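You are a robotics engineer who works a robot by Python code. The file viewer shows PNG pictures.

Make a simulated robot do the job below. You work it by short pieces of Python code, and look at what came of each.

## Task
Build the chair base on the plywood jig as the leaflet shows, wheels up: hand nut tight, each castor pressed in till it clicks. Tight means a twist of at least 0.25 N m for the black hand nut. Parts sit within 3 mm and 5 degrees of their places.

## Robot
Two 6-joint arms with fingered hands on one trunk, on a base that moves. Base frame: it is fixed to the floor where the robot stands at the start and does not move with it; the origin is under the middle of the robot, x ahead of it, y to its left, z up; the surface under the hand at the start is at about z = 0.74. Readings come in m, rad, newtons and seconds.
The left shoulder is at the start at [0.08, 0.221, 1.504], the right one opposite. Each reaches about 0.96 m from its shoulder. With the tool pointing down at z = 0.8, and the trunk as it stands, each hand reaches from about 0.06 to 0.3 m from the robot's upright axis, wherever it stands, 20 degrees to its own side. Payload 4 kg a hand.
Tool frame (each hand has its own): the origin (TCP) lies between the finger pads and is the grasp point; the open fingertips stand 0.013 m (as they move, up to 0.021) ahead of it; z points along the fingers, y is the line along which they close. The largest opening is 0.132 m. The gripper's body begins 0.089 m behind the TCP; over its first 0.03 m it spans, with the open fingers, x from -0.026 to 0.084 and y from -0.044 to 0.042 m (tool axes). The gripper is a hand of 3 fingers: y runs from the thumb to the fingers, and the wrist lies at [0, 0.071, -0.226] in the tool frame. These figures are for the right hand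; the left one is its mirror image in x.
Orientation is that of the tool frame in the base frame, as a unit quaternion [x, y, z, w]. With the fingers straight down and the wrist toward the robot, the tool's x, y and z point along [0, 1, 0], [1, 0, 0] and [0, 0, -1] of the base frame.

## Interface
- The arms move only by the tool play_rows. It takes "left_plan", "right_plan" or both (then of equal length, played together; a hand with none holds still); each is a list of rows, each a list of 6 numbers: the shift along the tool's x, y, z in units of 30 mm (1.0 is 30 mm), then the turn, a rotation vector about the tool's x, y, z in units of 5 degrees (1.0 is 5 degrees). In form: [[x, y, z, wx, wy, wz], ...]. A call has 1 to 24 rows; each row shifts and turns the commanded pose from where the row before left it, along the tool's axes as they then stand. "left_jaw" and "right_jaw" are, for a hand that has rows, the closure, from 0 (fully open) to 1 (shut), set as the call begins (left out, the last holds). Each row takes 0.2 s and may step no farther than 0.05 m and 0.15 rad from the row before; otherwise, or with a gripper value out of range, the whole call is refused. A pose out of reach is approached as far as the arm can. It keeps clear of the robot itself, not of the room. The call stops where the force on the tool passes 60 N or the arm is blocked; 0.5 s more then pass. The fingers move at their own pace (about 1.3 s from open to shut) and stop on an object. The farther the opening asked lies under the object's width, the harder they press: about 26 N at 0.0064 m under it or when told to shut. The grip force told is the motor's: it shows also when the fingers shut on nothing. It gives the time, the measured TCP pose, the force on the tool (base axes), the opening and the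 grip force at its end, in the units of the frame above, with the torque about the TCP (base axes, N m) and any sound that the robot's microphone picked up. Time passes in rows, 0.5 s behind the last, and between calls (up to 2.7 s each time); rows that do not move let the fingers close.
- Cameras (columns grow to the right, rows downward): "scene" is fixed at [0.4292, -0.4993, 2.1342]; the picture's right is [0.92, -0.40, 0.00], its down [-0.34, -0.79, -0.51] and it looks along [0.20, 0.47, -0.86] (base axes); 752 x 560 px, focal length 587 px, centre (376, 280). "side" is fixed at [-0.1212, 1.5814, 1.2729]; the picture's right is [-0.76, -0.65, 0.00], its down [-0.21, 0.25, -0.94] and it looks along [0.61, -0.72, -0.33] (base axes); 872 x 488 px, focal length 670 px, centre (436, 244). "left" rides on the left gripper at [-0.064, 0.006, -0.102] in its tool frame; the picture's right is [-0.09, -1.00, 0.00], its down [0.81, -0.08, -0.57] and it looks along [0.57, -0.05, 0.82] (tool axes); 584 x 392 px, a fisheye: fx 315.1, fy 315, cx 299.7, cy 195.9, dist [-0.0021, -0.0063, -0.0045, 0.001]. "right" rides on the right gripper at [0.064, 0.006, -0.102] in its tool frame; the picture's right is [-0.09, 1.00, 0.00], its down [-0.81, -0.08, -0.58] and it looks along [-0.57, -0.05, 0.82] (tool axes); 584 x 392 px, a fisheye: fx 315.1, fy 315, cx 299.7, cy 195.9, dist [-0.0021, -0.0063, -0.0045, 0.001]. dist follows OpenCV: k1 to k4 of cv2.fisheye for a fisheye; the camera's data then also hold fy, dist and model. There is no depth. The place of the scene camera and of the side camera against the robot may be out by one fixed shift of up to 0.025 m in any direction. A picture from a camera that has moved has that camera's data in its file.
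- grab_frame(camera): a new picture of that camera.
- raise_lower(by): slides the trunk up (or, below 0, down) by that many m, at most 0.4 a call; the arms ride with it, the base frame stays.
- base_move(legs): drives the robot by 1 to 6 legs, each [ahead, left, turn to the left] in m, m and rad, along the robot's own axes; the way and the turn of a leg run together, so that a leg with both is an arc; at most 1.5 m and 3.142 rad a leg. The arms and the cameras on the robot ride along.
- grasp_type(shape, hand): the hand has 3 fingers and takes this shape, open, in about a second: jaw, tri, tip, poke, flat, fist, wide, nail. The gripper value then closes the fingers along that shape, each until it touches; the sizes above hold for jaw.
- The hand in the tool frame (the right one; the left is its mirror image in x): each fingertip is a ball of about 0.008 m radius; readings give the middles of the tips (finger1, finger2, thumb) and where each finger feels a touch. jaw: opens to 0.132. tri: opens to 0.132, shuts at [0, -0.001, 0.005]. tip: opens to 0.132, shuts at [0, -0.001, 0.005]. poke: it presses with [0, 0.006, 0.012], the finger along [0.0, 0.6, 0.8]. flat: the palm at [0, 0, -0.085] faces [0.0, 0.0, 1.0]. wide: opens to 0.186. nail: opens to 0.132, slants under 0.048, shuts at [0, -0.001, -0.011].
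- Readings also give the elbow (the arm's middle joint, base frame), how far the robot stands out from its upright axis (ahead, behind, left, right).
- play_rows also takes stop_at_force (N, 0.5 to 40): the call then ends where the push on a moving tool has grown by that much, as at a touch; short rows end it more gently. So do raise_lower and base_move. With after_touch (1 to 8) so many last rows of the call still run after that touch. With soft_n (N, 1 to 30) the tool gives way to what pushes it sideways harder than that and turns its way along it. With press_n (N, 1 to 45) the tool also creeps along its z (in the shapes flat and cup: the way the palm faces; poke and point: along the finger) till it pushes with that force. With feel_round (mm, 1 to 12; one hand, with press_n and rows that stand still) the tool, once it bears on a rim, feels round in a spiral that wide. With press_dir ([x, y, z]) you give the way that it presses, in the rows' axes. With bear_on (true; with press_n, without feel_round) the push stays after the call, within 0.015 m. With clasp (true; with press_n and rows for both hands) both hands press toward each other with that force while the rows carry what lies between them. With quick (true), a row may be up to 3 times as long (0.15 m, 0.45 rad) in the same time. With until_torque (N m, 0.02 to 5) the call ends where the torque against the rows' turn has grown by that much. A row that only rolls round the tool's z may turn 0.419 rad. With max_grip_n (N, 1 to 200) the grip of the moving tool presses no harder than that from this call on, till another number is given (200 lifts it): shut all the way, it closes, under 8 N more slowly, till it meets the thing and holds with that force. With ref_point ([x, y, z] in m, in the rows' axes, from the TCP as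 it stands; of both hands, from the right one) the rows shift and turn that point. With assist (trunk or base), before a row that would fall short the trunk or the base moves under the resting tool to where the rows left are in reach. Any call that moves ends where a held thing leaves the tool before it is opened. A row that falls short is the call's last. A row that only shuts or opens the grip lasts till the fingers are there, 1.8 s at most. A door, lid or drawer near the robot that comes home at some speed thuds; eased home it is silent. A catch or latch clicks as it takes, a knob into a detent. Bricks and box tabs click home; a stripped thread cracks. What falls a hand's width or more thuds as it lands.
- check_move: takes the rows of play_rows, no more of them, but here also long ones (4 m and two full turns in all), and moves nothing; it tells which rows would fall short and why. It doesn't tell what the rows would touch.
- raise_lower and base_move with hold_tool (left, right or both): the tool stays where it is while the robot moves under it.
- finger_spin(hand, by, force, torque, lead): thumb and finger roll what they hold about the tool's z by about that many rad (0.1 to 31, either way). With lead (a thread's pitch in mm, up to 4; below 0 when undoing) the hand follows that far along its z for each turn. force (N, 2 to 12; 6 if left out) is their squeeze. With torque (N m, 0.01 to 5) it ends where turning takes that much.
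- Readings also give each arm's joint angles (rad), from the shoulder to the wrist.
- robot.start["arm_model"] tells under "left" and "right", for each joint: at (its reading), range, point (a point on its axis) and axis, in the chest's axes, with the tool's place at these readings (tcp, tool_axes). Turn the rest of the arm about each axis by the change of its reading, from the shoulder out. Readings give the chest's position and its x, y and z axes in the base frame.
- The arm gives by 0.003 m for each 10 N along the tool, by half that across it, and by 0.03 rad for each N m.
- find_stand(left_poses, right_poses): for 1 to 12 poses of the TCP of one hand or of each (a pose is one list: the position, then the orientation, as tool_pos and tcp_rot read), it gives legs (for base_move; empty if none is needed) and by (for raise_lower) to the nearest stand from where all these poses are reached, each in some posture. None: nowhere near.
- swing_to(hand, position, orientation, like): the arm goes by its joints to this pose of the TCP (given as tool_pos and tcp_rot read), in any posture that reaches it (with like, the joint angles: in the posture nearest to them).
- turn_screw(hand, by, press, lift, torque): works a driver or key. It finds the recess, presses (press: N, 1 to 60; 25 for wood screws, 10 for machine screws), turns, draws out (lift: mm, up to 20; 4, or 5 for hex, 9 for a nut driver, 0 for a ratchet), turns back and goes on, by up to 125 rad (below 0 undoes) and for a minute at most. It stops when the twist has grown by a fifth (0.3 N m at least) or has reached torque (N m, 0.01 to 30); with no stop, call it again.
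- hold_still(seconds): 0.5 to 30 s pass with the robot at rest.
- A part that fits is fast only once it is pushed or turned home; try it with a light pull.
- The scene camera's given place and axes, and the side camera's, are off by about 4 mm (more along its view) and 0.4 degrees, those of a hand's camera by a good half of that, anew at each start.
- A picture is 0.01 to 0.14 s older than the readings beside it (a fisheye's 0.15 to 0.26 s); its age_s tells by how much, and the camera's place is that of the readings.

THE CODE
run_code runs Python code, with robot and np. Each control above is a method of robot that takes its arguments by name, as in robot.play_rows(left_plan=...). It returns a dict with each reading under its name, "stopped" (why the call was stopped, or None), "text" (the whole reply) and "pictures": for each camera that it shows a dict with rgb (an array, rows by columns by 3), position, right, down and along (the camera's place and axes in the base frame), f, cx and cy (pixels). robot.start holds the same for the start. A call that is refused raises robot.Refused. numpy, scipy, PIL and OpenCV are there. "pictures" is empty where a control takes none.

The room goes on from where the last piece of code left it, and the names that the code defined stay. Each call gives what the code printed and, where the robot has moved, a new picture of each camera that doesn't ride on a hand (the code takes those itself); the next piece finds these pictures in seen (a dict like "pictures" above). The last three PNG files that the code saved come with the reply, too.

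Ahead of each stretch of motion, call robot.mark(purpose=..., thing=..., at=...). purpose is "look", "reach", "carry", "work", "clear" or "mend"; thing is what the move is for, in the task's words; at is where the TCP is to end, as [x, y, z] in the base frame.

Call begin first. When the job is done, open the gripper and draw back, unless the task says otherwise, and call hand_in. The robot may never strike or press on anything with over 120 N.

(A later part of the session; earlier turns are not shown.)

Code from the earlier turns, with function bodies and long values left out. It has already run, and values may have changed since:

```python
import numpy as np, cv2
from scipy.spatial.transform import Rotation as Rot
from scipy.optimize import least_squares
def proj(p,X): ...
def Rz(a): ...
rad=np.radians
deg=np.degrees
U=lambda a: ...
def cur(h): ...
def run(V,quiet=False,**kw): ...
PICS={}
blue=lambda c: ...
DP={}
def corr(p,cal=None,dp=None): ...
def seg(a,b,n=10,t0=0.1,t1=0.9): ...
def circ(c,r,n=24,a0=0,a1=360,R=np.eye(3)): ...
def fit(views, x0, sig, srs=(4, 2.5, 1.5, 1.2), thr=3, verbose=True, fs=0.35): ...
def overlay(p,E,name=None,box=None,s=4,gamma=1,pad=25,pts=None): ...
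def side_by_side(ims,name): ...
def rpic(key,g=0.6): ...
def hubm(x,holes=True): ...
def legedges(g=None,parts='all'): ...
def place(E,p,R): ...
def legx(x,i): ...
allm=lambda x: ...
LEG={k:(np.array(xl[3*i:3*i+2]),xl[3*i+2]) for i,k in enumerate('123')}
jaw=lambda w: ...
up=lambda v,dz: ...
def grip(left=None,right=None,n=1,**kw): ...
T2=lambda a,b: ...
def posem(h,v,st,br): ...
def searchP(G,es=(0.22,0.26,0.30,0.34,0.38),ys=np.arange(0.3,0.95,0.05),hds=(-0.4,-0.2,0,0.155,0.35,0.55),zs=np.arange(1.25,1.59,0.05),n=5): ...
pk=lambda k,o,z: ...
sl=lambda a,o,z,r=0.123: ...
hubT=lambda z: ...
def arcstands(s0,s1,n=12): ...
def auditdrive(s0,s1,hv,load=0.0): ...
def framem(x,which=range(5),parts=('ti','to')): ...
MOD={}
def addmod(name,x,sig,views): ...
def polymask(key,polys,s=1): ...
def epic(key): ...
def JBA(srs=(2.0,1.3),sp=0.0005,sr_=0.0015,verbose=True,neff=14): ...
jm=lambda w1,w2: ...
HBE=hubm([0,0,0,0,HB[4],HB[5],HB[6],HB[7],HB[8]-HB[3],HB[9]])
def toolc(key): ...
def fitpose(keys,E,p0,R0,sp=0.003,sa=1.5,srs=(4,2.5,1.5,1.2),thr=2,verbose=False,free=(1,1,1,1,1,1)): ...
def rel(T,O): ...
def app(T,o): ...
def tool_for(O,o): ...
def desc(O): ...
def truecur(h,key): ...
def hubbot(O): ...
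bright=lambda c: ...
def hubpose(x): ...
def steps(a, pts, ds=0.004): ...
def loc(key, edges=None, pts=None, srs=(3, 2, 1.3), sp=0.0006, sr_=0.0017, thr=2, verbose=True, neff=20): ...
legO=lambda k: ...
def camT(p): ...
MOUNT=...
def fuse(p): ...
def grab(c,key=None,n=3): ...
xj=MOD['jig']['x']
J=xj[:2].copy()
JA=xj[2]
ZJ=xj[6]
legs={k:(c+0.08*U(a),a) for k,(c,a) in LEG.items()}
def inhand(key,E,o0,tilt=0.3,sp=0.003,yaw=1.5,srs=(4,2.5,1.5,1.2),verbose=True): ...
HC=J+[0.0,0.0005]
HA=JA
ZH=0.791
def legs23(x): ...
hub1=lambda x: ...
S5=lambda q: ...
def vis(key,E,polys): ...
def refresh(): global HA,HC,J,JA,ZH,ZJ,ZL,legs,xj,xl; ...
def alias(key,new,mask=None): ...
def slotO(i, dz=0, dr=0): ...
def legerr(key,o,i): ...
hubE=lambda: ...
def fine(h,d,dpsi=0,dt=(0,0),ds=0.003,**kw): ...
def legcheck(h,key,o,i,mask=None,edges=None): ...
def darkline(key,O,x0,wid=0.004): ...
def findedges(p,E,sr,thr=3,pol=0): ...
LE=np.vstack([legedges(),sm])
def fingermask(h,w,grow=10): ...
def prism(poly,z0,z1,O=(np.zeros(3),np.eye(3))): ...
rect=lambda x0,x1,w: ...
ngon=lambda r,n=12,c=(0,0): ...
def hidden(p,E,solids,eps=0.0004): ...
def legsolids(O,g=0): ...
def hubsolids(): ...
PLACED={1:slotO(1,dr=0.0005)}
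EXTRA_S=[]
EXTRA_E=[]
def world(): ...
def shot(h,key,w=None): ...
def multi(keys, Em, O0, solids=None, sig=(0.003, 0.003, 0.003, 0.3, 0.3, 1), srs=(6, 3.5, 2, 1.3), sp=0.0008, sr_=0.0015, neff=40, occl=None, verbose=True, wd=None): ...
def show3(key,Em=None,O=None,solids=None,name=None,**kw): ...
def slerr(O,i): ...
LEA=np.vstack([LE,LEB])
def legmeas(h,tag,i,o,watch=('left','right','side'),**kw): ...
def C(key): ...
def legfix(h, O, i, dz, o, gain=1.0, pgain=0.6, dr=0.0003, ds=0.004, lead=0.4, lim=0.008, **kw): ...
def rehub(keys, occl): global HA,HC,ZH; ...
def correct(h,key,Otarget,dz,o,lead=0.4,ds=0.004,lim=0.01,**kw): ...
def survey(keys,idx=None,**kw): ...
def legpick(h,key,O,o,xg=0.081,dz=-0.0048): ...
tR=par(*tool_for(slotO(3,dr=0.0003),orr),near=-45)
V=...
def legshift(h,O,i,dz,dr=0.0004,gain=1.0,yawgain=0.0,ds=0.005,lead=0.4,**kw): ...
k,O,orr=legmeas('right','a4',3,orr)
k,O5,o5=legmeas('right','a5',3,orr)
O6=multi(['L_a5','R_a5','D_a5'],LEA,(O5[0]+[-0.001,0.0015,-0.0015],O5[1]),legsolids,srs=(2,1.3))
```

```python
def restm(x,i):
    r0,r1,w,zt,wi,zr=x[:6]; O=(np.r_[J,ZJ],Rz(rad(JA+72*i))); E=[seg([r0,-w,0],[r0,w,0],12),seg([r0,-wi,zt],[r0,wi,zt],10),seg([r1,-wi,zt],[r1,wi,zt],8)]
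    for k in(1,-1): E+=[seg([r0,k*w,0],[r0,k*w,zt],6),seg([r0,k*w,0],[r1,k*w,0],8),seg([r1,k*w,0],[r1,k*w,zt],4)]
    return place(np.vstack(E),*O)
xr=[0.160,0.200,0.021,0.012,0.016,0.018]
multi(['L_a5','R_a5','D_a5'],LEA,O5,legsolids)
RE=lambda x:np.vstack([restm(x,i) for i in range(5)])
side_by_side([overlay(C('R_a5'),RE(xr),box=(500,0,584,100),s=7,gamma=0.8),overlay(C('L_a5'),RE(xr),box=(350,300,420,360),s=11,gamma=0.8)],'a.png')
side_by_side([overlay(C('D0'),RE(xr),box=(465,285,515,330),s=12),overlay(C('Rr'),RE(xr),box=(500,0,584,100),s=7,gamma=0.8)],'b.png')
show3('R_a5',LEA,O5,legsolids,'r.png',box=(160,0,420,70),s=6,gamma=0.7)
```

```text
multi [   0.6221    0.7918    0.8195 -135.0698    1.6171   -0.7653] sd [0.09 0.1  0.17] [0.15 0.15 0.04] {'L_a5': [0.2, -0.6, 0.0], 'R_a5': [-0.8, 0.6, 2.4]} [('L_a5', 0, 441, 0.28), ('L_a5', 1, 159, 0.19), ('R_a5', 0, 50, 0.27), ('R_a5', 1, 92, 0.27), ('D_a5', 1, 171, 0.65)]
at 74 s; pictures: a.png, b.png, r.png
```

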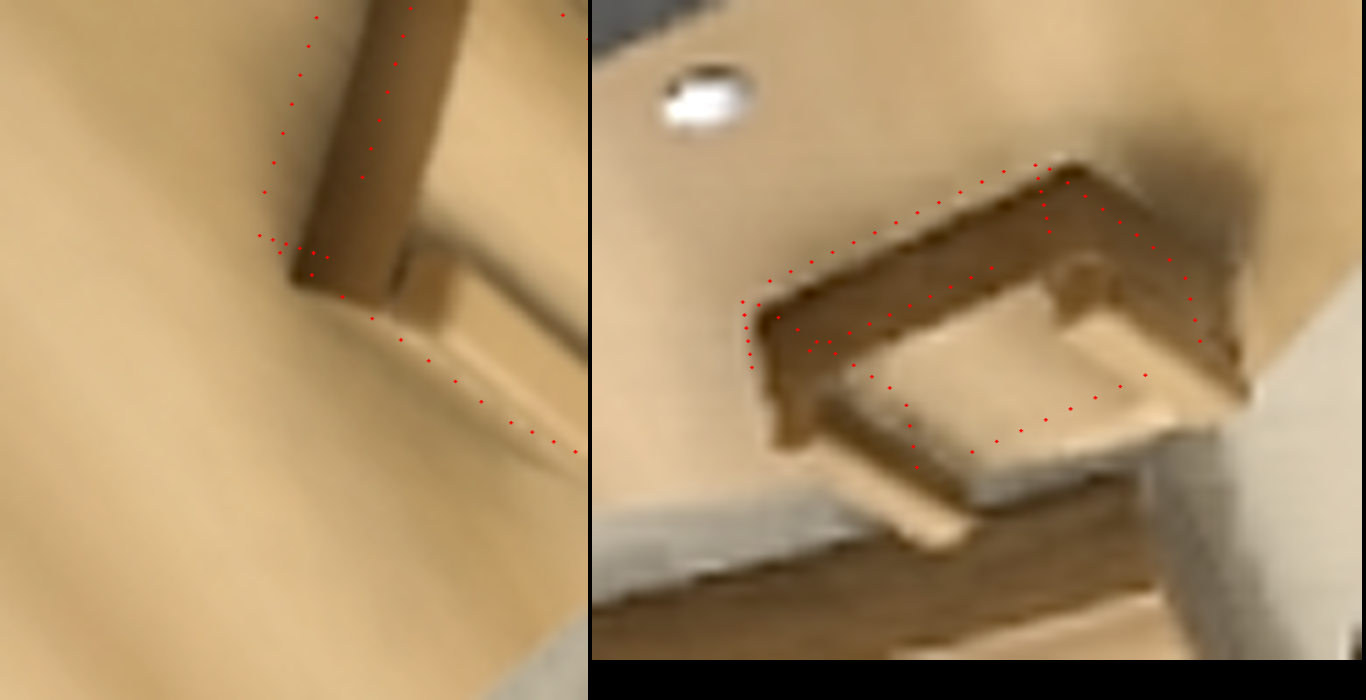

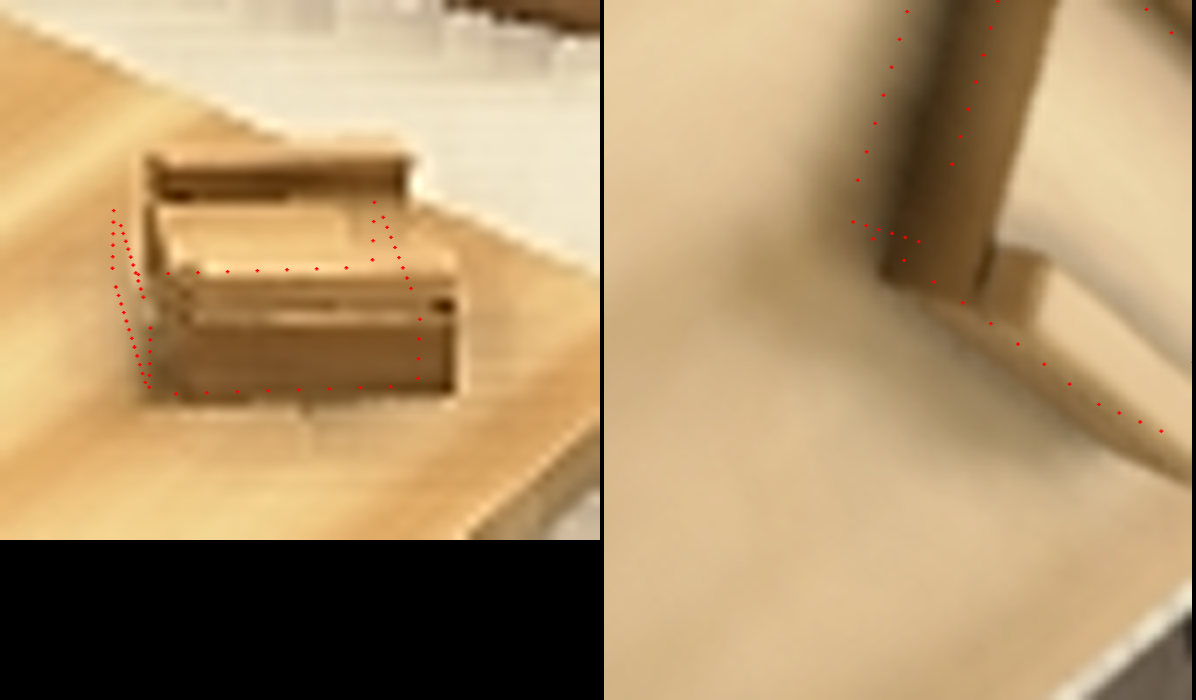

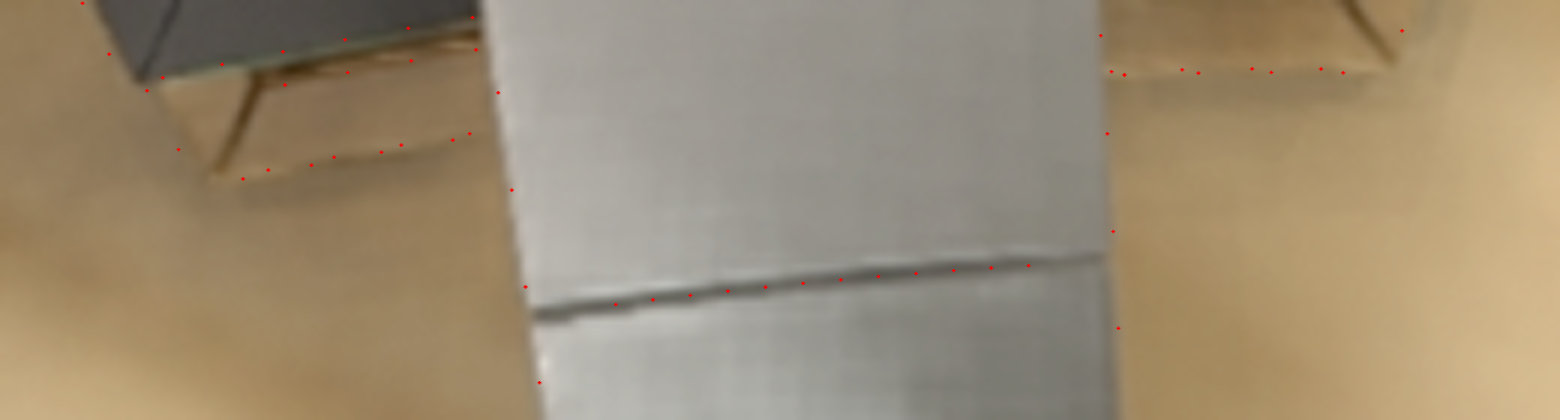

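```python
def restsolids(x):
    S=[]
    for i in range(5):
        O=(np.r_[J,ZJ],Rz(rad(JA+72*i))); S.append(prism(rect(x[0],x[1],x[2]),0,x[3],O))
        for k in(1,-1): S.append(prism([(x[0],k*0.016),(x[1],k*0.016),(x[1],k*0.023),(x[0],k*0.023)],x[3],0.019,O))
    return S
xr=np.array([0.165,0.205,0.022,0.012,0.0145,0.018]); vs=[]
for key in ['L_a1','Lk','Lg','D0','R_u','R_z']:
    p=epic(key); ok=~hidden(p,RE(xr),restsolids(xr)+(world()[1] if key not in('D0','Lg') else []))
    vs.append((p,lambda x,ok=ok:RE(x)[ok]))
xr=fit(vs,xr,[0.002,0.002,0.002,0.001,0,0],srs=(3,2,1.3))
def darkseg(a,b,n): e=seg(a,b,n); e[:,3:]*=2; return e
def extras():
    global EXTRA_E,EXTRA_S
    c=1/np.cos(rad(36)); E=[RE(xr)]
    for i in range(5):
        a=JA+36+72*i; E.append(darkseg(np.r_[J+xj[4]*c*U(a),xj[3]],np.r_[J+xj[5]*c*U(a),xj[3]],8))
        a=HA+36+72*i; E.append(darkseg(np.r_[HC+0.03*U(a),ZH],np.r_[HC+0.0578*c*U(a),ZH],14))
        for s in(1,-1):
            u_=U(HA+72*i); v_=U(HA+72*i+90); E.append(seg(np.r_[HC+0.0578*u_+s*0.0156*v_,ZH],np.r_[HC+0.0578*u_+s*0.042*v_,ZH],9,0.05,0.95))
    EXTRA_E=E; EXTRA_S=restsolids(xr)
_world=world
def world(): extras(); return _world()
import inspect
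src=inspect.getsource(multi) if False else None
def multi(keys,Em,O0,solids=None,sig=(0.003,0.003,0.003,0.3,0.3,1),srs=(6,3.5,2,1.3),sp=0.0008,sr_=0.0012,neff=30,occl=None,verbose=True,wd=None,nfix=14,dp0=None):
    Ew,Sw=wd or world(); hp=list(keys); hand=lambda k:PICS[k]['cam'] in MOUNT
    for k in keys:
        if not hand(k): PICS[k].setdefault('tool',(np.r_[J,ZH],np.eye(3)))
    sg=np.r_[sig,np.concatenate([np.r_[[sp]*3,[sr_]*3] if hand(k) else np.r_[[0.0006]*3,[0.001]*3] for k in keys])]; y=np.zeros(len(sg))
    rob=lambda e,c:np.sign(e)*c*np.sqrt(np.log1p((e/c)**2))
    un=lambda y:((O0[0]+(y*sg)[:3],Rot.from_rotvec(rad((y*sg)[3:6])).as_matrix()@O0[1]),{k:(y*sg)[6+6*i:12+6*i] for i,k in enumerate(hp)})
    for sr in srs:
        O,dp=un(y); DP.update(dp); M=[]; Sm=solids(O) if solids else []; Sg=solids(O,0.0012) if solids else []
        for k in keys:
            p=epic(k); oc=(occl or {}).get(k,[])
            a=Ew[~hidden(p,Ew,Sw+Sg+oc)]; b=Em[~hidden(p,place(Em,*O),Sw+Sm+oc)] if Em is not None else None
            for E,mv in ((a,0),(b,1)):
                if E is None or len(E)==0: continue
                q,n,ok=findedges(p,place(E,*O) if mv else E,sr if hand(k) else min(sr,2 if mv else 1.3),2.0)
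                if ok.any(): M.append((k,mv,E[ok],q[ok],n[ok],np.sqrt(min(1,(neff if hand(k) else nfix)/ok.sum()))))
        def res(y,parts=False):
            O,dp=un(y); R=[y]
            for k,mv,E,q,n,w in M:
                e=((proj(corr(PICS[k],dp=dp.get(k)),(place(E,*O) if mv else E)[:,:3])-q)*n).sum(1); R.append(e if parts else w*rob(e/(0.3*max(1,sr/1.3)),2))
            return R if parts else np.concatenate(R)
        s=least_squares(res,y); y=s.x
    O,dp=un(y); DP.update(dp); sd=np.sqrt(np.diag(np.linalg.inv(s.jac.T@s.jac)))*sg
    if verbose: print('multi',desc(O),'sd',(sd[:3]*1e3).round(2),{k:(v[:3]*1e3).round(1).tolist() for k,v in dp.items()},[(m[0],m[1],len(e),round(float(np.median(np.abs(e))),2)) for m,e in zip(M,res(y,True)[1:])])
    return O
def C(key): return corr(PICS[key],dp=DP.get(key) if 'tool' in PICS[key] else None)
for ks in (['L_a5','R_a5','D_a5'],['R_a5','D_a5'],['R_a5'],['L_a5','D_a5'],['L_a5','R_a5']):
    O=multi(ks,LEA,app(PICS['R_a5']['tool'],orr),legsolids,srs=(6,4,3,2,1.3)); slerr(O,3)
O=multi(['L_a5','R_a5','D_a5'],LEA,app(PICS['R_a5']['tool'],orr),legsolids,srs=(6,4,3,2,1.3))
show3('R_a5',LEA,O,legsolids,'r.png',box=(0,0,584,140),s=2.7,gamma=0.7); show3('D_a5',LEA,O,legsolids,'a.png',box=(370,260,530,330),s=9)
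```

```text
fit [0.16496, 0.20508, 0.0236, 0.01351, 0.0145, 0.018] 
  sd [5e-05, 9e-05, 4e-05, 6e-05, 0.0, 0.0] [(123, 189, 0.2), (152, 186, 0.2), (114, 236, 0.29), (225, 233, 0.2), (49, 158, 0.31), (24, 115, 0.66)]
multi [   0.6216    0.7922    0.8195 -135.1332    1.4199   -0.6035] sd [0.1  0.11 0.19] {'L_a5': [0.1, -0.7, -0.3], 'R_a5': [-1.3, 1.1, 2.3], 'D_a5': [0.3, 0.1, 0.5]} [('L_a5', 0, 725, 0.33), ('L_a5', 1, 159, 0.22), ('R_a5', 0, 116, 0.3), ('R_a5', 1, 93, 0.28), ('D_a5', 0, 722, 0.41), ('D_a5', 1, 180, 0.48)]
leg vs slot: radial 1.2 lateral 1.8 up 28.2 | far end lateral 1.8 up 29.7 | roll -1.4
multi [   0.6215    0.7922    0.8179 -135.1711    1.5276   -0.246 ] sd [0.12 0.13 0.28] {'R_a5': [-1.4, 1.1, 1.8], 'D_a5': [0.2, 0.1, 0.0]} [('R_a5', 0, 119, 0.31), ('R_a5', 1, 92, 0.23), ('D_a5', 0, 728, 0.26), ('D_a5', 1, 181, 0.33)]
leg vs slot: radial 1.3 lateral 1.8 up 26.6 | far end lateral 1.6 up 29.1 | roll -1.3
multi [   0.6216    0.7922    0.8182 -135.1337    1.6003   -0.2755] sd [0.12 0.13 0.37] {'R_a5': [-1.3, 1.1, 2.0]} [('R_a5', 0, 119, 0.32), ('R_a5', 1, 92, 0.22)]
leg vs slot: radial 1.2 lateral 1.8 up 26.9 | far end lateral 1.7 up 29.5 | roll -1.3
multi [   0.6209    0.7906    0.8191 -135.2453    1.4482   -0.5824] sd [0.23 0.44 0.3 ] {'L_a5': [0.2, -0.6, -0.1], 'D_a5': [-0.2, -0.2, 0.6]} [('L_a5', 0, 723, 0.27), ('L_a5', 1, 161, 0.2), ('D_a5', 0, 729, 0.41), ('D_a5', 1, 178, 0.51)]
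leg vs slot: radial 2.8 lateral 2.4 up 27.8 | far end lateral 2.1 up 29.5 | roll -1.4
multi [   0.6217    0.7923    0.8199 -135.1256    1.4274   -0.6837] sd [0.1  0.11 0.2 ] {'L_a5': [0.2, -0.6, -0.2], 'R_a5': [-1.3, 1.1, 2.5]} [('L_a5', 0, 724, 0.28), ('L_a5', 1, 160, 0.2), ('R_a5', 0, 118, 0.34), ('R_a5', 1, 93, 0.27)]
leg vs slot: radial 1.1 lateral 1.8 up 28.6 | far end lateral 1.8 up 30.1 | roll -1.5
multi [   0.6216    0.7922    0.8195 -135.1332    1.4199   -0.6035] sd [0.1  0.11 0.19] {'L_a5': [0.1, -0.7, -0.3], 'R_a5': [-1.3, 1.1, 2.3], 'D_a5': [0.3, 0.1, 0.5]} [('L_a5', 0, 725, 0.33), ('L_a5', 1, 159, 0.22), ('R_a5', 0, 116, 0.3), ('R_a5', 1, 93, 0.28), ('D_a5', 0, 722, 0.41), ('D_a5', 1, 180, 0.48)]
at 74 s; pictures: r.png, a.png
```

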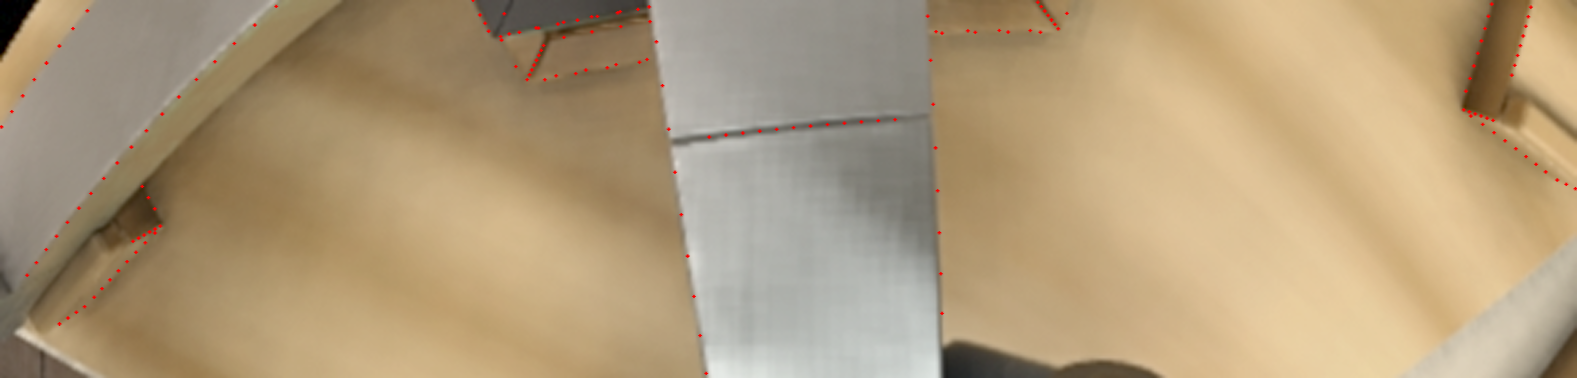

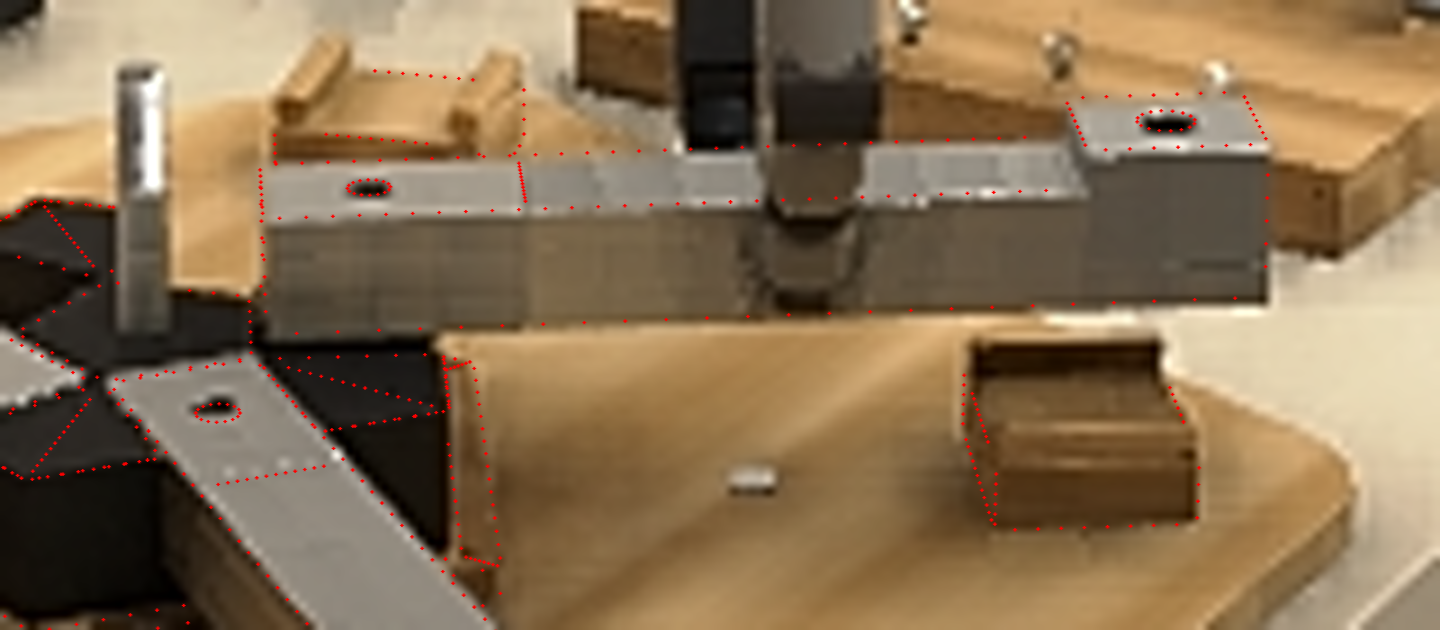

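```python
def jigE(x):
    # x: cx,cy,a,frame top,ai,ao,plate top,r0,r1,w,rest height
    c=1/np.cos(rad(36)); E=[framem(x,parts=('ti','to','bo'))]; r0,r1,w,zt=x[7:11]; wi=0.0145
    for i in range(5):
        a=x[2]+36+72*i; E.append(darkseg(np.r_[x[:2]+x[4]*c*U(a),x[3]],np.r_[x[:2]+x[5]*c*U(a),x[3]],6))
        e=[seg([r0,-w,0],[r0,w,0],12),seg([r0,-wi,zt],[r0,wi,zt],10),seg([r1,-wi,zt],[r1,wi,zt],8)]
        for k in(1,-1): e+=[seg([r0,k*w,0],[r0,k*w,zt],6),seg([r0,k*w,0],[r1,k*w,0],8),seg([r1,k*w,0],[r1,k*w,zt],4)]
        E.append(place(np.vstack(e),np.r_[x[:2],x[6]],Rz(rad(x[2]+72*i))))
    return np.vstack(E)
def visible(key,f,x,solids):
    ok=~hidden(C(key),f(x),solids); return lambda x:f(x)[ok]
xj0=np.r_[xj[:7],xr[:4]]; fs=hubsolids(); frameS=[s for i,s in enumerate(fs) if i>=3 and (i-3)%2==1]; RS=restsolids(xr)
held={'R_a3':3,'R_a5':3,'L_a3':3,'L_a5':3,'D_a3':3,'D_a5':3}
Oa3=multi(['L_a3','R_a3','D_a3'],LEA,app(PICS['R_a3']['tool'],orr),legsolids,srs=(6,4,3,2,1.3)); slerr(Oa3,3); Oa5=O
base=fs+RS+sum([legsolids(P_,0.001) for P_ in PLACED.values()],[])
occ={'D0':frameS+RS,'S0':frameS+RS,'Lg':frameS+RS,'Rg':frameS+RS,'Lk':fs+RS,'L_a1':base}
for k in held: occ[k]=base+legsolids(Oa3 if k.endswith('a3') else Oa5,0.002)
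for k in('R_u','R_z','Rr','R_s'): occ[k]=base+legsolids(app(toolc(k),(np.array([0.045,0,-0.012]) if k in('R_u','R_z') else np.array([0.080,0,-0.006]),orr[1])),0.004)
PICS['Lg']['mask']=PICS['Lg']['mask']|fingermask('left',0.027); PICS['Rg']['mask']=PICS['Rg']['mask']|fingermask('right',0.078)
addmod('jig',xj0,[0.003,0.003,1,0.003,0.002,0.002,0.003,0.002,0.002,0.002,0.002],{k:visible(k,jigE,xj0,s) for k,s in occ.items() if k not in('D_a3','D_a5')})
def asmE(x):
    E=[place(HBE,np.array(x[:3]),Rz(rad(x[3])))]
    for j in range(2): E.append(place(LE,np.array([x[4+3*j],x[5+3*j],x[10]]),Rz(rad(x[6+3*j]))))
    return np.vstack(E)
xa=np.r_[HC,ZH,HA,PLACED[1][0][:2],desc(PLACED[1])[3],PLACED[2][0][:2],desc(PLACED[2])[3],ZH+0.0003]
base0=fs+RS+sum([legsolids(P_) for P_ in PLACED.values()],[])
addmod('asm',xa,[0.002,0.002,0.003,1]+[0.002,0.002,1]*2+[0.003],{k:visible(k,asmE,xa,base0+([] if k=='L_a1' else legsolids(Oa3 if k.endswith('a3') else Oa5,0.002))) for k in ['L_a1','L_a3','L_a5','R_a3','R_a5','D_a5']})
for tag,Oh in(('a3',Oa3),('a5',Oa5)):
    f=lambda x,Oh=Oh:place(LEA,Oh[0]+x[:3],Rot.from_rotvec(rad(x[3:])).as_matrix()@Oh[1])
    addmod('held'+tag,np.zeros(6),[0.003]*3+[1]*3,{c+'_'+tag:visible(c+'_'+tag,f,np.zeros(6),base0+legsolids(Oh)) for c in 'LRD'})
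for k in('D_a3','D_a5'): DP.pop(k,None); PICS[k].pop('tool',None)
del MOD['hub1']
JBA(srs=(2.5,1.8,1.3),sp=0.0006)
```

```text
multi [   0.6208    0.7965    0.8251 -135.0649    1.3456   -0.5722] sd [0.09 0.12 0.17] {'L_a3': [0.2, -0.4, -0.2], 'R_a3': [-0.9, 2.5, 0.8], 'D_a3': [0.2, 0.2, -0.2]} [('L_a3', 0, 712, 0.26), ('L_a3', 1, 156, 0.15), ('R_a3', 0, 134, 0.22), ('R_a3', 1, 92, 0.25), ('D_a3', 0, 711, 0.24), ('D_a3', 1, 176, 0.24)]
leg vs slot: radial -1.2 lateral -1.8 up 33.8 | far end lateral -1.7 up 35.3 | roll -1.4
chi2 938 shift [ 0.5364 10.7916 -7.1551]
left [1.3 1.9 2.8] [ 0.21 -0.06  0.08] +- [0.4 0.6 0.7] [0.05 0.05 0.05]
right [-2.6 -0.4 -2.2] [ 0.13 -0.   -0.09] +- [0.3 0.6 0.6] [0.06 0.05 0.05]
scene [-5.1 -4.3 19.6] [-0.07  0.03  0.04] +- [3.7 3.2 2.7] [0.11 0.13 0.08]
side [-8.2  7.3 -5.1] [ 0.03  0.04 -0.25] +- [1.3 1.6 1.3] [0.06 0.05 0.06]
jig [0.6517, 0.824, 8.9393, 0.7599, 0.0591, 0.0664, 0.7523, 0.1653, 0.2051, 0.0238, 0.0136] 
    +- [0.0003, 0.0003, 0.0506, 0.0008, 0.0001, 0.0001, 0.0008, 0.0002, 0.0002, 0.0001, 0.0001]
hub0 [0.7002, 0.0003, 8.3567, 0.7782, 0.0578, 0.0156, 0.0205, 0.0429, 0.7545, 0.0045] 
    +- [0.0003, 0.0003, 0.0794, 0.0008, 0.0001, 0.0001, 0.0001, 0.0001, 0.0009, 0.0001]
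legs0 [0.5823, 0.155, 98.8237, 0.6452, 0.1329, 95.2883, 0.7084, 0.1324, 97.3015, 0.765, 0.0295, 0.021, 0.1568, 0.0177, 0.0357, 0.0082, 0.0042, 0.0057] 
    +- [0.0003, 0.0003, 0.0728, 0.0003, 0.0003, 0.0695, 0.0003, 0.0003, 0.0779, 0.0008, 0.0001, 0.0002, 0.0002, 0.0002, 0.0002, 0.0002, 0.0001, 0.0001]
asm [0.6517, 0.8241, 0.79, 8.5981, 0.6589, 0.8683, 81.3764, 0.6135, 0.8442, 153.4409, 0.7909] 
    +- [0.0003, 0.0003, 0.0008, 0.1561, 0.0003, 0.0003, 0.0828, 0.0003, 0.0003, 0.0944, 0.0008]
helda3 [0.0001, -0.0004, -0.0008, -0.0705, -0.0841, 0.0154] 
    +- [0.0003, 0.0003, 0.0008, 0.2719, 0.2775, 0.0752]
helda5 [0.0, -0.0005, -0.0014, -0.0378, 0.0064, -0.0022] 
    +- [0.0003, 0.0003, 0.0008, 0.3001, 0.2981, 0.0779]
{'L0 pts': 1, 'Ra pts': 0, 'Rb pts': 1, 'Rc pts': 3, 'Sa pts': 4, 'La pts': 1, 'Lb pts': 1, 'Lc pts': 4, 'D0 pts': 10, 'S0 pts': 2, 'Lg pts': 0, 'Rh pts': 1, 'Ri pts': 0, 'D0 jig': 15, 'S0 jig': 14, 'Lg jig': 21, 'Rg jig': 13, 'Lk jig': 23, 'L_a1 jig': 23, 'R_a3 jig': 24, 'R_a5 jig': 18, 'L_a3 jig': 26, 'L_a5 jig': 28, 'R_u jig': 27, 'R_z jig': 15, 'Rr jig': 30, 'R_s jig': 28, 'Rb hub0': 13, 'Rc hub0': 13, 'Rd hub0': 23, 'Sa hub0': 11, 'Lc hub0': 15, 'L0 legs0': 14, 'Lb legs0': 25, 'Lc legs0': 24, 'Ra legs0': 15, 'Rb legs0': 14, 'Rc legs0': 17, 'La legs0': 28, 'Ld legs0': 25, 'S0 legs0': 17, 'Rk legs0': 28, 'L_a1 asm': 19, 'L_a3 asm': 20, 'L_a5 asm': 24, 'R_a3 asm': 7, 'R_a5 asm': 4, 'D_a5 asm': 18, 'L_a3 helda3': 15, 'R_a3 helda3': 20, 'D_a3 helda3': 18, 'L_a5 helda5': 26, 'R_a5 helda5': 18, 'D_a5 helda5': 43}
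{'L0': [0.8, -0.6, -0.0, -0.05, -0.08, -0.02], 'L_a1': [-0.0, -0.7, 0.4, -0.02, 0.01, 0.03], 'L_a3': [-0.0, 0.3, -0.3, 0.01, -0.01, -0.01], 'L_a5': [-0.2, -0.0, -0.3, 0.07, -0.14, -0.0], 'La': [0.1, -0.1, -0.2, 0.01, 0.02, -0.03], 'Lb': [1.3, -0.5, -0.4, -0.03, -0.04, 0.03], 'Lc': [-0.5, -0.2, 1.2, -0.12, 0.0, 0.02], 'Ld': [0.0, 0.2, -0.0, 0.02, 0.04, 0.0], 'Lg': [0.6, 0.3, -0.0, -0.0, -0.01, -0.01], 'Lk': [-0.4, 0.1, -0.0, -0.01, 0.03, -0.05], 'R_a3': [-0.2, 1.2, -0.0, 0.03, 0.01, 0.01], 'R_a5': [-0.8, -0.3, 1.3, 0.06, -0.07, -0.01], 'R_s': [0.3, 0.0, 0.2, -0.05, 0.01, 0.03], 'R_u': [0.5, -0.6, 0.5, -0.04, -0.0, 0.04], 'R_z': [-0.8, 0.3, -0.9, 0.0, 0.0, -0.06], 'Ra': [-0.7, 0.1, 0.1, 0.02, 0.05, 0.0], 'Rb': [1.0, -0.5, 0.3, 0.03, -0.04, -0.0], 'Rc': [0.3, 0.7, 0.2, -0.0, 0.04, -0.05], 'Rd': [-0.2, 0.4, -0.3, -0.0, 0.05, -0.02], 'Rg': [-0.0, 0.2, -0.5, -0.01, -0.0, 0.02], 'Rh': [0.3, 0.0, 0.9, 0.01, 0.01, -0.02], 'Ri': [-0.3, -0.5, -0.4, -0.03, 0.01, 0.01], 'Rk': [-1.8, 0.4, -0.1, 0.0, 0.05, -0.0], 'Rr': [0.9, 0.4, -1.0, 0.09, -0.03, 0.06]}
at 74 s; pictures: none, as the robot has not moved
```

```python
def refresh():
    global xj,J,JA,ZJ,xr,HC,ZH,HA,ZLT
    x=MOD['jig']['x']; xj=x[:7].copy(); J=x[:2].copy(); JA=x[2]; ZJ=x[6]; xr=np.r_[x[7:11],0.0145,0.018]
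    x=MOD['asm']['x']; HC=x[:2].copy(); ZH=x[2]; HA=x[3]; ZLT=x[10]
    for j in range(2): PLACED[j+1]=(np.array([x[4+3*j],x[5+3*j],x[10]]),Rz(rad(x[6+3*j])))
refresh(); ZL=MOD['legs0']['x'][9]
def slotO(i,dz=0,dr=0):
    a=HC+(0.043+dr)*U(HA+72*i); b=J+0.2*U(JA+72*i); d=b-a
    return np.r_[a,ZLT+dz],Rz(np.arctan2(d[1],d[0]))
for i in PLACED: slerr(PLACED[i],i)
O=multi(['R_a5','D_a5'],LEA,app(PICS['R_a5']['tool'],orr),legsolids,srs=(6,4,3,2,1.3)); slerr(O,3); orr=rel(toolc('R_a5'),O)
r=legshift('right',O,3,0.025,gain=0.7,dr=0.0005)
k,O,orr=legmeas('right','a6',3,orr,watch=('right','side'),srs=(6,4,3,2,1.3))
```

```text
leg vs slot: radial 1.8 lateral 0.1 up 0.0 | far end lateral 1.0 up 0.0 | roll 0.0
leg vs slot: radial 0.2 lateral -0.3 up 0.0 | far end lateral 0.8 up 0.0 | roll 0.0
multi [   0.6215    0.7918    0.8173 -135.1313    1.5052   -0.2869] sd [0.11 0.12 0.27] {'R_a5': [-0.9, -0.2, 1.2], 'D_a5': [-0.1, -0.1, 0.2]} [('R_a5', 0, 116, 0.16), ('R_a5', 1, 92, 0.2), ('D_a5', 0, 722, 0.22), ('D_a5', 1, 181, 0.24)]
leg vs slot: radial 1.2 lateral 1.8 up 26.4 | far end lateral 1.4 up 28.8 | roll -1.3
shift [-0.2  1.2 -1.4] 0.0
right [  0.5606   0.7369   0.8115 -45.0776  -0.0183  -0.2556] F [0.2, 0.4, -1.9] T [0.02, 0.01, -0.02] w 0.0262 g 25.5
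  stand [ 0.1502  0.7218 -0.1974  1.4499] t 75.0 ["right joints allow a turn about the tool's z of: [1.571, -0.524]", 'right_touch: [[0.0118, 0.016, 0.0047], [-0.0121, 0.0172, 0.0044], [0.0001, -0.0143, 0.0027]]']
multi [   0.6204    0.7936    0.8161 -134.9105    1.0136   -0.4922] sd [0.1  0.11 0.27] {'R_a6': [-0.3, -0.2, -0.5], 'D_a6': [-0.1, -0.0, -0.3]} [('R_a6', 0, 116, 0.14), ('R_a6', 1, 92, 0.19), ('D_a6', 0, 729, 0.2), ('D_a6', 1, 180, 0.19)]
leg vs slot: radial 0.7 lateral -0.3 up 25.3 | far end lateral -0.2 up 26.3 | roll -1.1
at 75 s; pictures: scene, side
```

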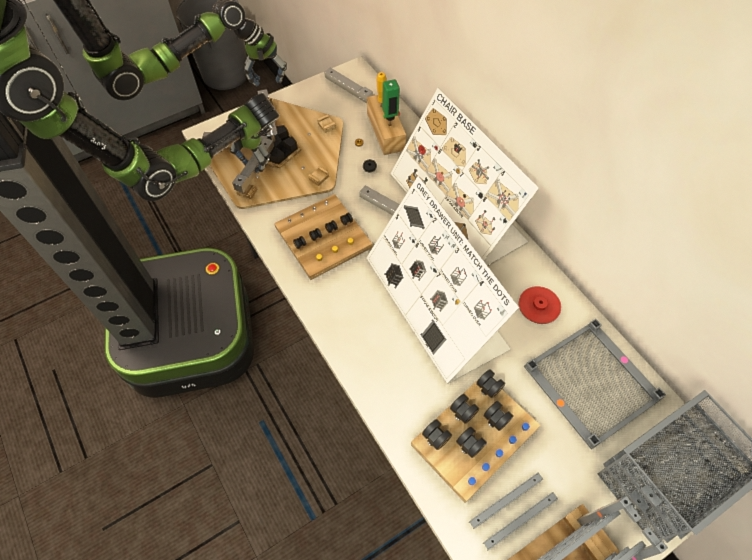

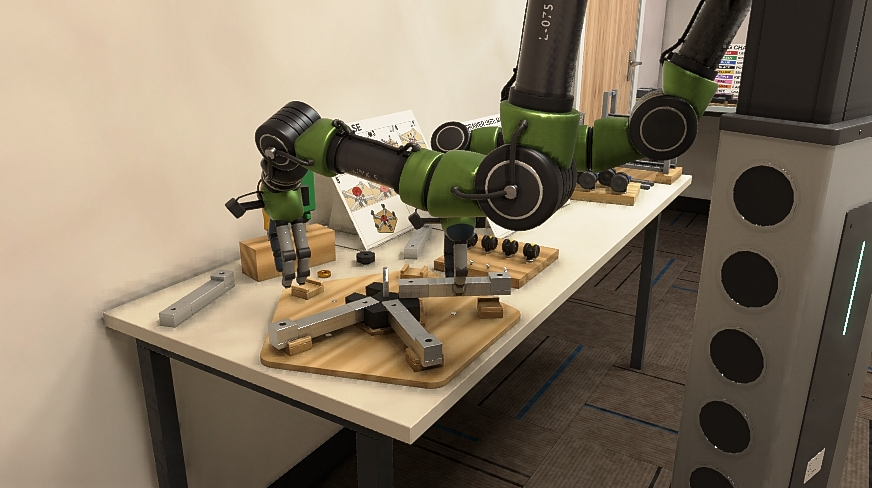

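```python
r=fine('right',[0,0,-0.029],ds=0.004,stop_at_force=4)
k,O,orr=legmeas('right','a7',3,orr,srs=(6,4,3,2,1.3))
```

```text
STOPPED: stopped in row 8 (right hand): the force on the tool changed by as much as was asked; the commanded pose now lies on the row's line, as far along as the tool got
right [  0.562    0.7363   0.7855 -45.0776  -0.0183  -0.2556] F [0.8, -0.7, -0.6] T [-0.01, -0.02, -0.02] w 0.0268 g 26.5
  stand [ 0.1504  0.7217 -0.1974  1.4499] t 77.5 ["right joints allow a turn about the tool's z of: [1.571, -1.047]", "stopped in row 8 (right hand): the force on the tool changed by as much as was asked; the commanded pose now lies on the row's line, as far along as the tool got", 'right_touch: [[0.0109, 0.0159, 0.0045], [-0.0118, 0.0152, 0.0039], [-0.0006, -0.0146, 0.0025]]']
multi [   0.6206    0.793     0.7907 -135.0001    0.4998   -0.3603] sd [0.07 0.09 0.17] {'L_a7': [-0.3, 0.1, -0.2], 'R_a7': [-0.2, -0.2, -1.3], 'D_a7': [-0.1, -0.1, -0.2]} [('L_a7', 0, 692, 0.22), ('L_a7', 1, 150, 0.14), ('R_a7', 0, 102, 0.16), ('R_a7', 1, 91, 0.21), ('D_a7', 0, 759, 0.19), ('D_a7', 1, 163, 0.23)]
leg vs slot: radial 1.0 lateral 0.3 up -0.2 | far end lateral 0.2 up 0.1 | roll -0.6
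at 77 s; pictures: scene, side
```

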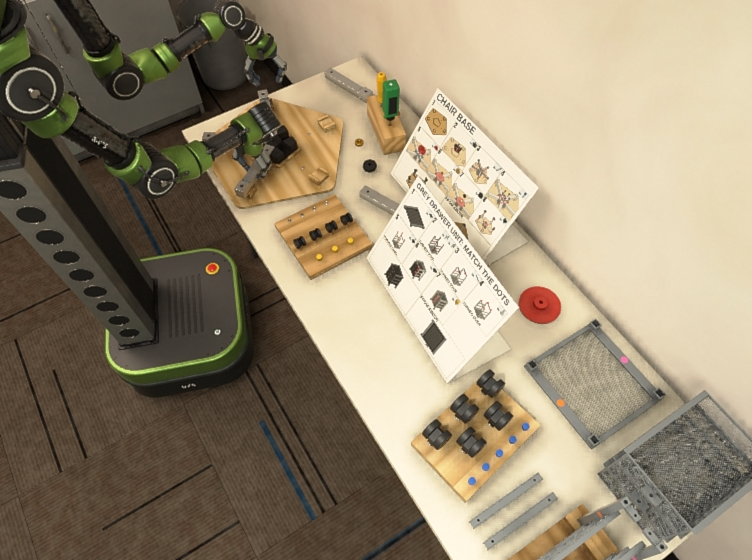

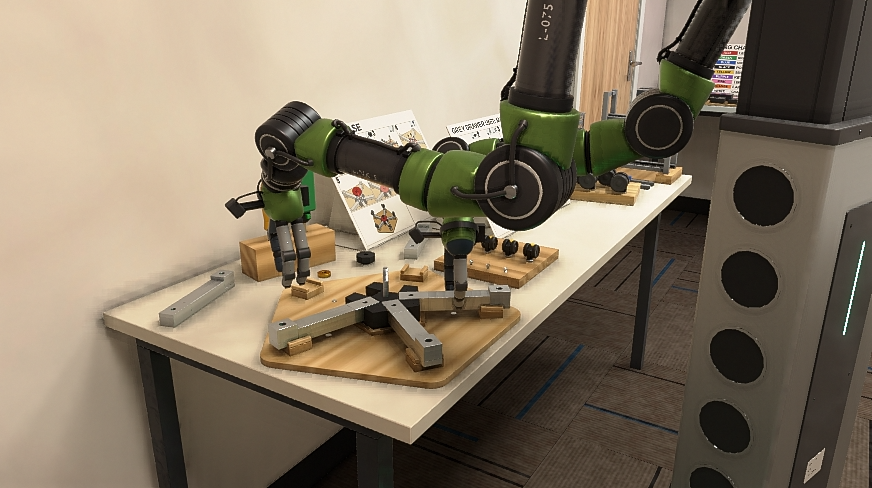

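```python
u=U(HA+216); r=fine('right',np.r_[-0.0009*u,0])
k,O,orr=legmeas('right','a8',3,orr,srs=(4,3,2,1.3))
```

```text
right [  0.5625   0.7368   0.7856 -45.0776  -0.0183  -0.2556] F [-1.2, -0.6, -0.8] T [0.0, -0.05, 0.01] w 0.0268 g 26.2
  stand [ 0.15    0.7217 -0.1974  1.4499] t 78.0 ["right joints allow a turn about the tool's z of: [1.571, -1.047]", 'right_touch: [[0.0116, 0.0156, 0.0045], [-0.0117, 0.0158, 0.0035], [0.0002, -0.0143, 0.0029]]']
multi [   0.6204    0.793     0.7907 -134.9586    0.3326   -0.2269] sd [0.07 0.09 0.17] {'L_a8': [0.0, 0.1, -0.1], 'R_a8': [-1.1, -0.8, -0.5], 'D_a8': [-0.2, -0.1, -0.2]} [('L_a8', 0, 686, 0.21), ('L_a8', 1, 150, 0.13), ('R_a8', 0, 101, 0.16), ('R_a8', 1, 92, 0.23), ('D_a8', 0, 756, 0.19), ('D_a8', 1, 164, 0.28)]
leg vs slot: radial 1.2 lateral 0.1 up -0.2 | far end lateral 0.1 up 0.1 | roll -0.4
at 78 s; pictures: scene, side
```

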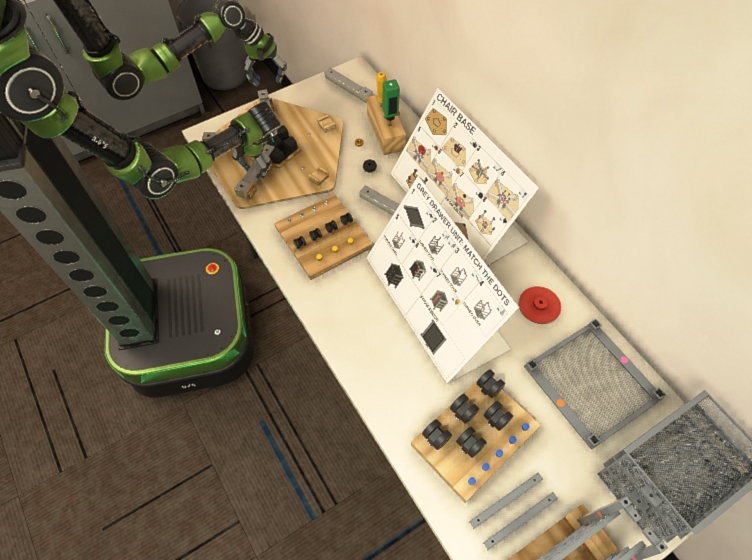

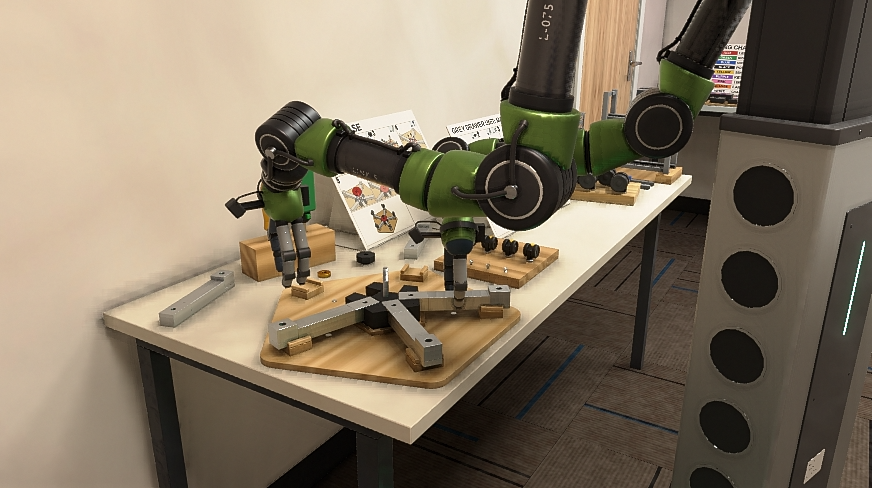

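```python
r=fine('right',np.r_[-0.0012*u,0.0002])
k,O,orr=legmeas('right','a9',3,orr,srs=(4,3,2,1.3))
```

```text
right [  0.5632   0.736    0.7844 -45.0776  -0.0183  -0.2556] F [-1.2, -0.4, -1.6] T [0.01, -0.03, 0.01] w 0.0268 g 25.5
  stand [ 0.1501  0.7217 -0.1974  1.4499] t 78.4 ["right joints allow a turn about the tool's z of: [1.571, -1.047]", 'right_touch: [[0.0124, 0.0164, 0.0055], [-0.0117, 0.0163, 0.0046], [0.0006, -0.0142, 0.0033]]']
multi [   0.6212    0.7936    0.7908 -134.9812    0.2278   -0.1354] sd [0.07 0.09 0.17] {'L_a9': [0.0, 0.1, -0.2], 'R_a9': [-0.5, -0.5, -0.7], 'D_a9': [-0.3, -0.1, -0.1]} [('L_a9', 0, 691, 0.22), ('L_a9', 1, 153, 0.18), ('R_a9', 0, 106, 0.22), ('R_a9', 1, 91, 0.22), ('D_a9', 0, 757, 0.2), ('D_a9', 1, 163, 0.21)]
leg vs slot: radial 0.2 lateral 0.3 up -0.1 | far end lateral 0.2 up 0.1 | roll -0.3
at 78 s; pictures: scene, side
```

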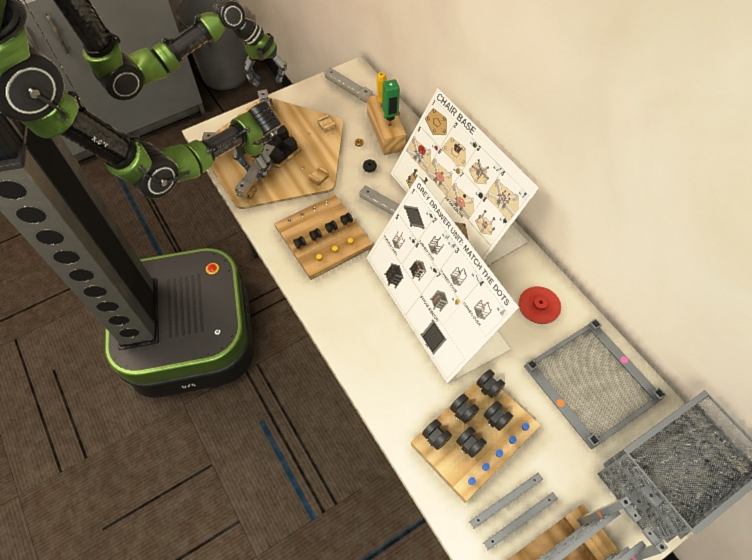

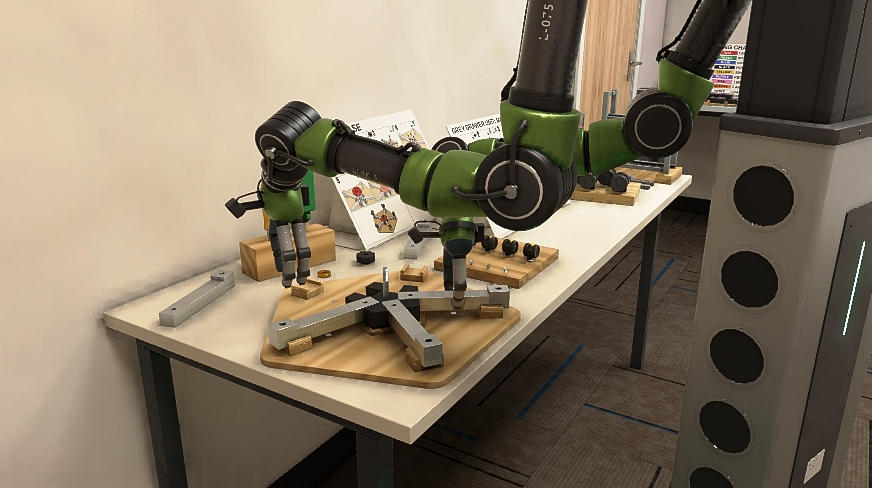

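```python
PLACED[3]=(np.r_[O[0][:2],ZLT],Rz(rad(desc(O)[3])))
for k in list(PICS):
    if PICS[k]['cam'] not in MOUNT and k in DP and k[1]!='_': DP.pop(k)
OA=fitpose(['Lg','S0','D0'],LE,*legO('A'),sp=0.003,free=(1,1,0,0,0,1),srs=(3,2,1.3),verbose=True); print(desc(OA))
OB_=fitpose(['Sa','D0','L0'],[LE[LE[:,0]<0.05],LE,LE[LE[:,0]<0.07]],np.array([0.846,0.542,ZL]),Rz(rad(-58.5)),sp=0.004,free=(1,1,0,0,0,1),srs=(3,2,1.3),verbose=True); print(desc(OB_))
side_by_side([overlay(C('Sa'),place(LE,*OB_),s=7,pad=10),overlay(C('D0'),place(LE,*OB_),s=9,pad=10),overlay(C('L0'),place(LE,*OB_),s=4,pad=10)],'a.png')
for k,O_ in(('A',OA),('B',OB_)): LEG[k]=(O_[0][:2],desc(O_)[3]); legs[k]=(LEG[k][0]+0.081*U(LEG[k][1]),LEG[k][1])
G=[('left',pk('A',-90,z),-1) for z in(0.76,0.85)]+[('left',sl(296.9-360,-90,z),-1) for z in(0.785,0.87)]+[('right',pk('B',-90,z),-1) for z in(0.76,0.85)]+[('right',sl(8.9,-90,z),-1) for z in(0.785,0.86)]
searchP(G,es=(0.18,0.2,0.22,0.24,0.26),ys=np.arange(0.5,0.8,0.025),hds=(-0.5,-0.4,-0.3,-0.2,-0.1,0,0.155),zs=np.arange(1.2,1.46,0.025),n=8)
```

```text
fit [0.00409, -0.0008, 0.0, 0.0, 0.0, -0.23226] 
  sd [0.00011, 8e-05, 0.0, 0.0, 0.0, 0.0674] [(126, 142, 0.28), (132, 142, 0.3), (142, 142, 0.32)]
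[  0.937    1.0712   0.765  -64.4601   0.       0.    ]
fit [0.00115, 0.00181, 0.0, 0.0, 0.0, -0.10245] 
  sd [0.00015, 0.00017, 0.0, 0.0, 0.0, 0.11254] [(58, 64, 0.34), (132, 142, 0.35), (66, 72, 0.31)]
[  0.8471   0.5438   0.765  -58.6024   0.       0.    ]
0.18 0.2 [ 0.251  0.675 -0.2    1.4  ] [0.27 0.18 0.66 0.46 0.39 0.49 0.19 0.42]
0.18 0.26 [0.194 0.65  0.    1.275] [0.26 0.18 0.46 0.25 0.43 0.35 0.44 0.46]
0.18 0.26 [0.194 0.65  0.    1.3  ] [0.18 0.2  0.52 0.31 0.46 0.37 0.4  0.51]
0.18 0.26 [ 0.194  0.65  -0.1    1.325] [0.23 0.18 0.57 0.36 0.45 0.4  0.21 0.39]
0.17 0.22 [ 0.231  0.675 -0.2    1.375] [0.27 0.18 0.62 0.42 0.38 0.48 0.17 0.4 ]
0.17 0.24 [ 0.214  0.65  -0.1    1.35 ] [0.26 0.17 0.61 0.4  0.47 0.41 0.24 0.42]
0.17 0.22 [ 0.235  0.65  -0.1    1.375] [0.26 0.17 0.66 0.45 0.48 0.42 0.25 0.44]
0.17 0.18 [ 0.275  0.65  -0.1    1.425] [0.27 0.17 0.74 0.54 0.48 0.45 0.25 0.47]
at 78 s; pictures: a.png
```

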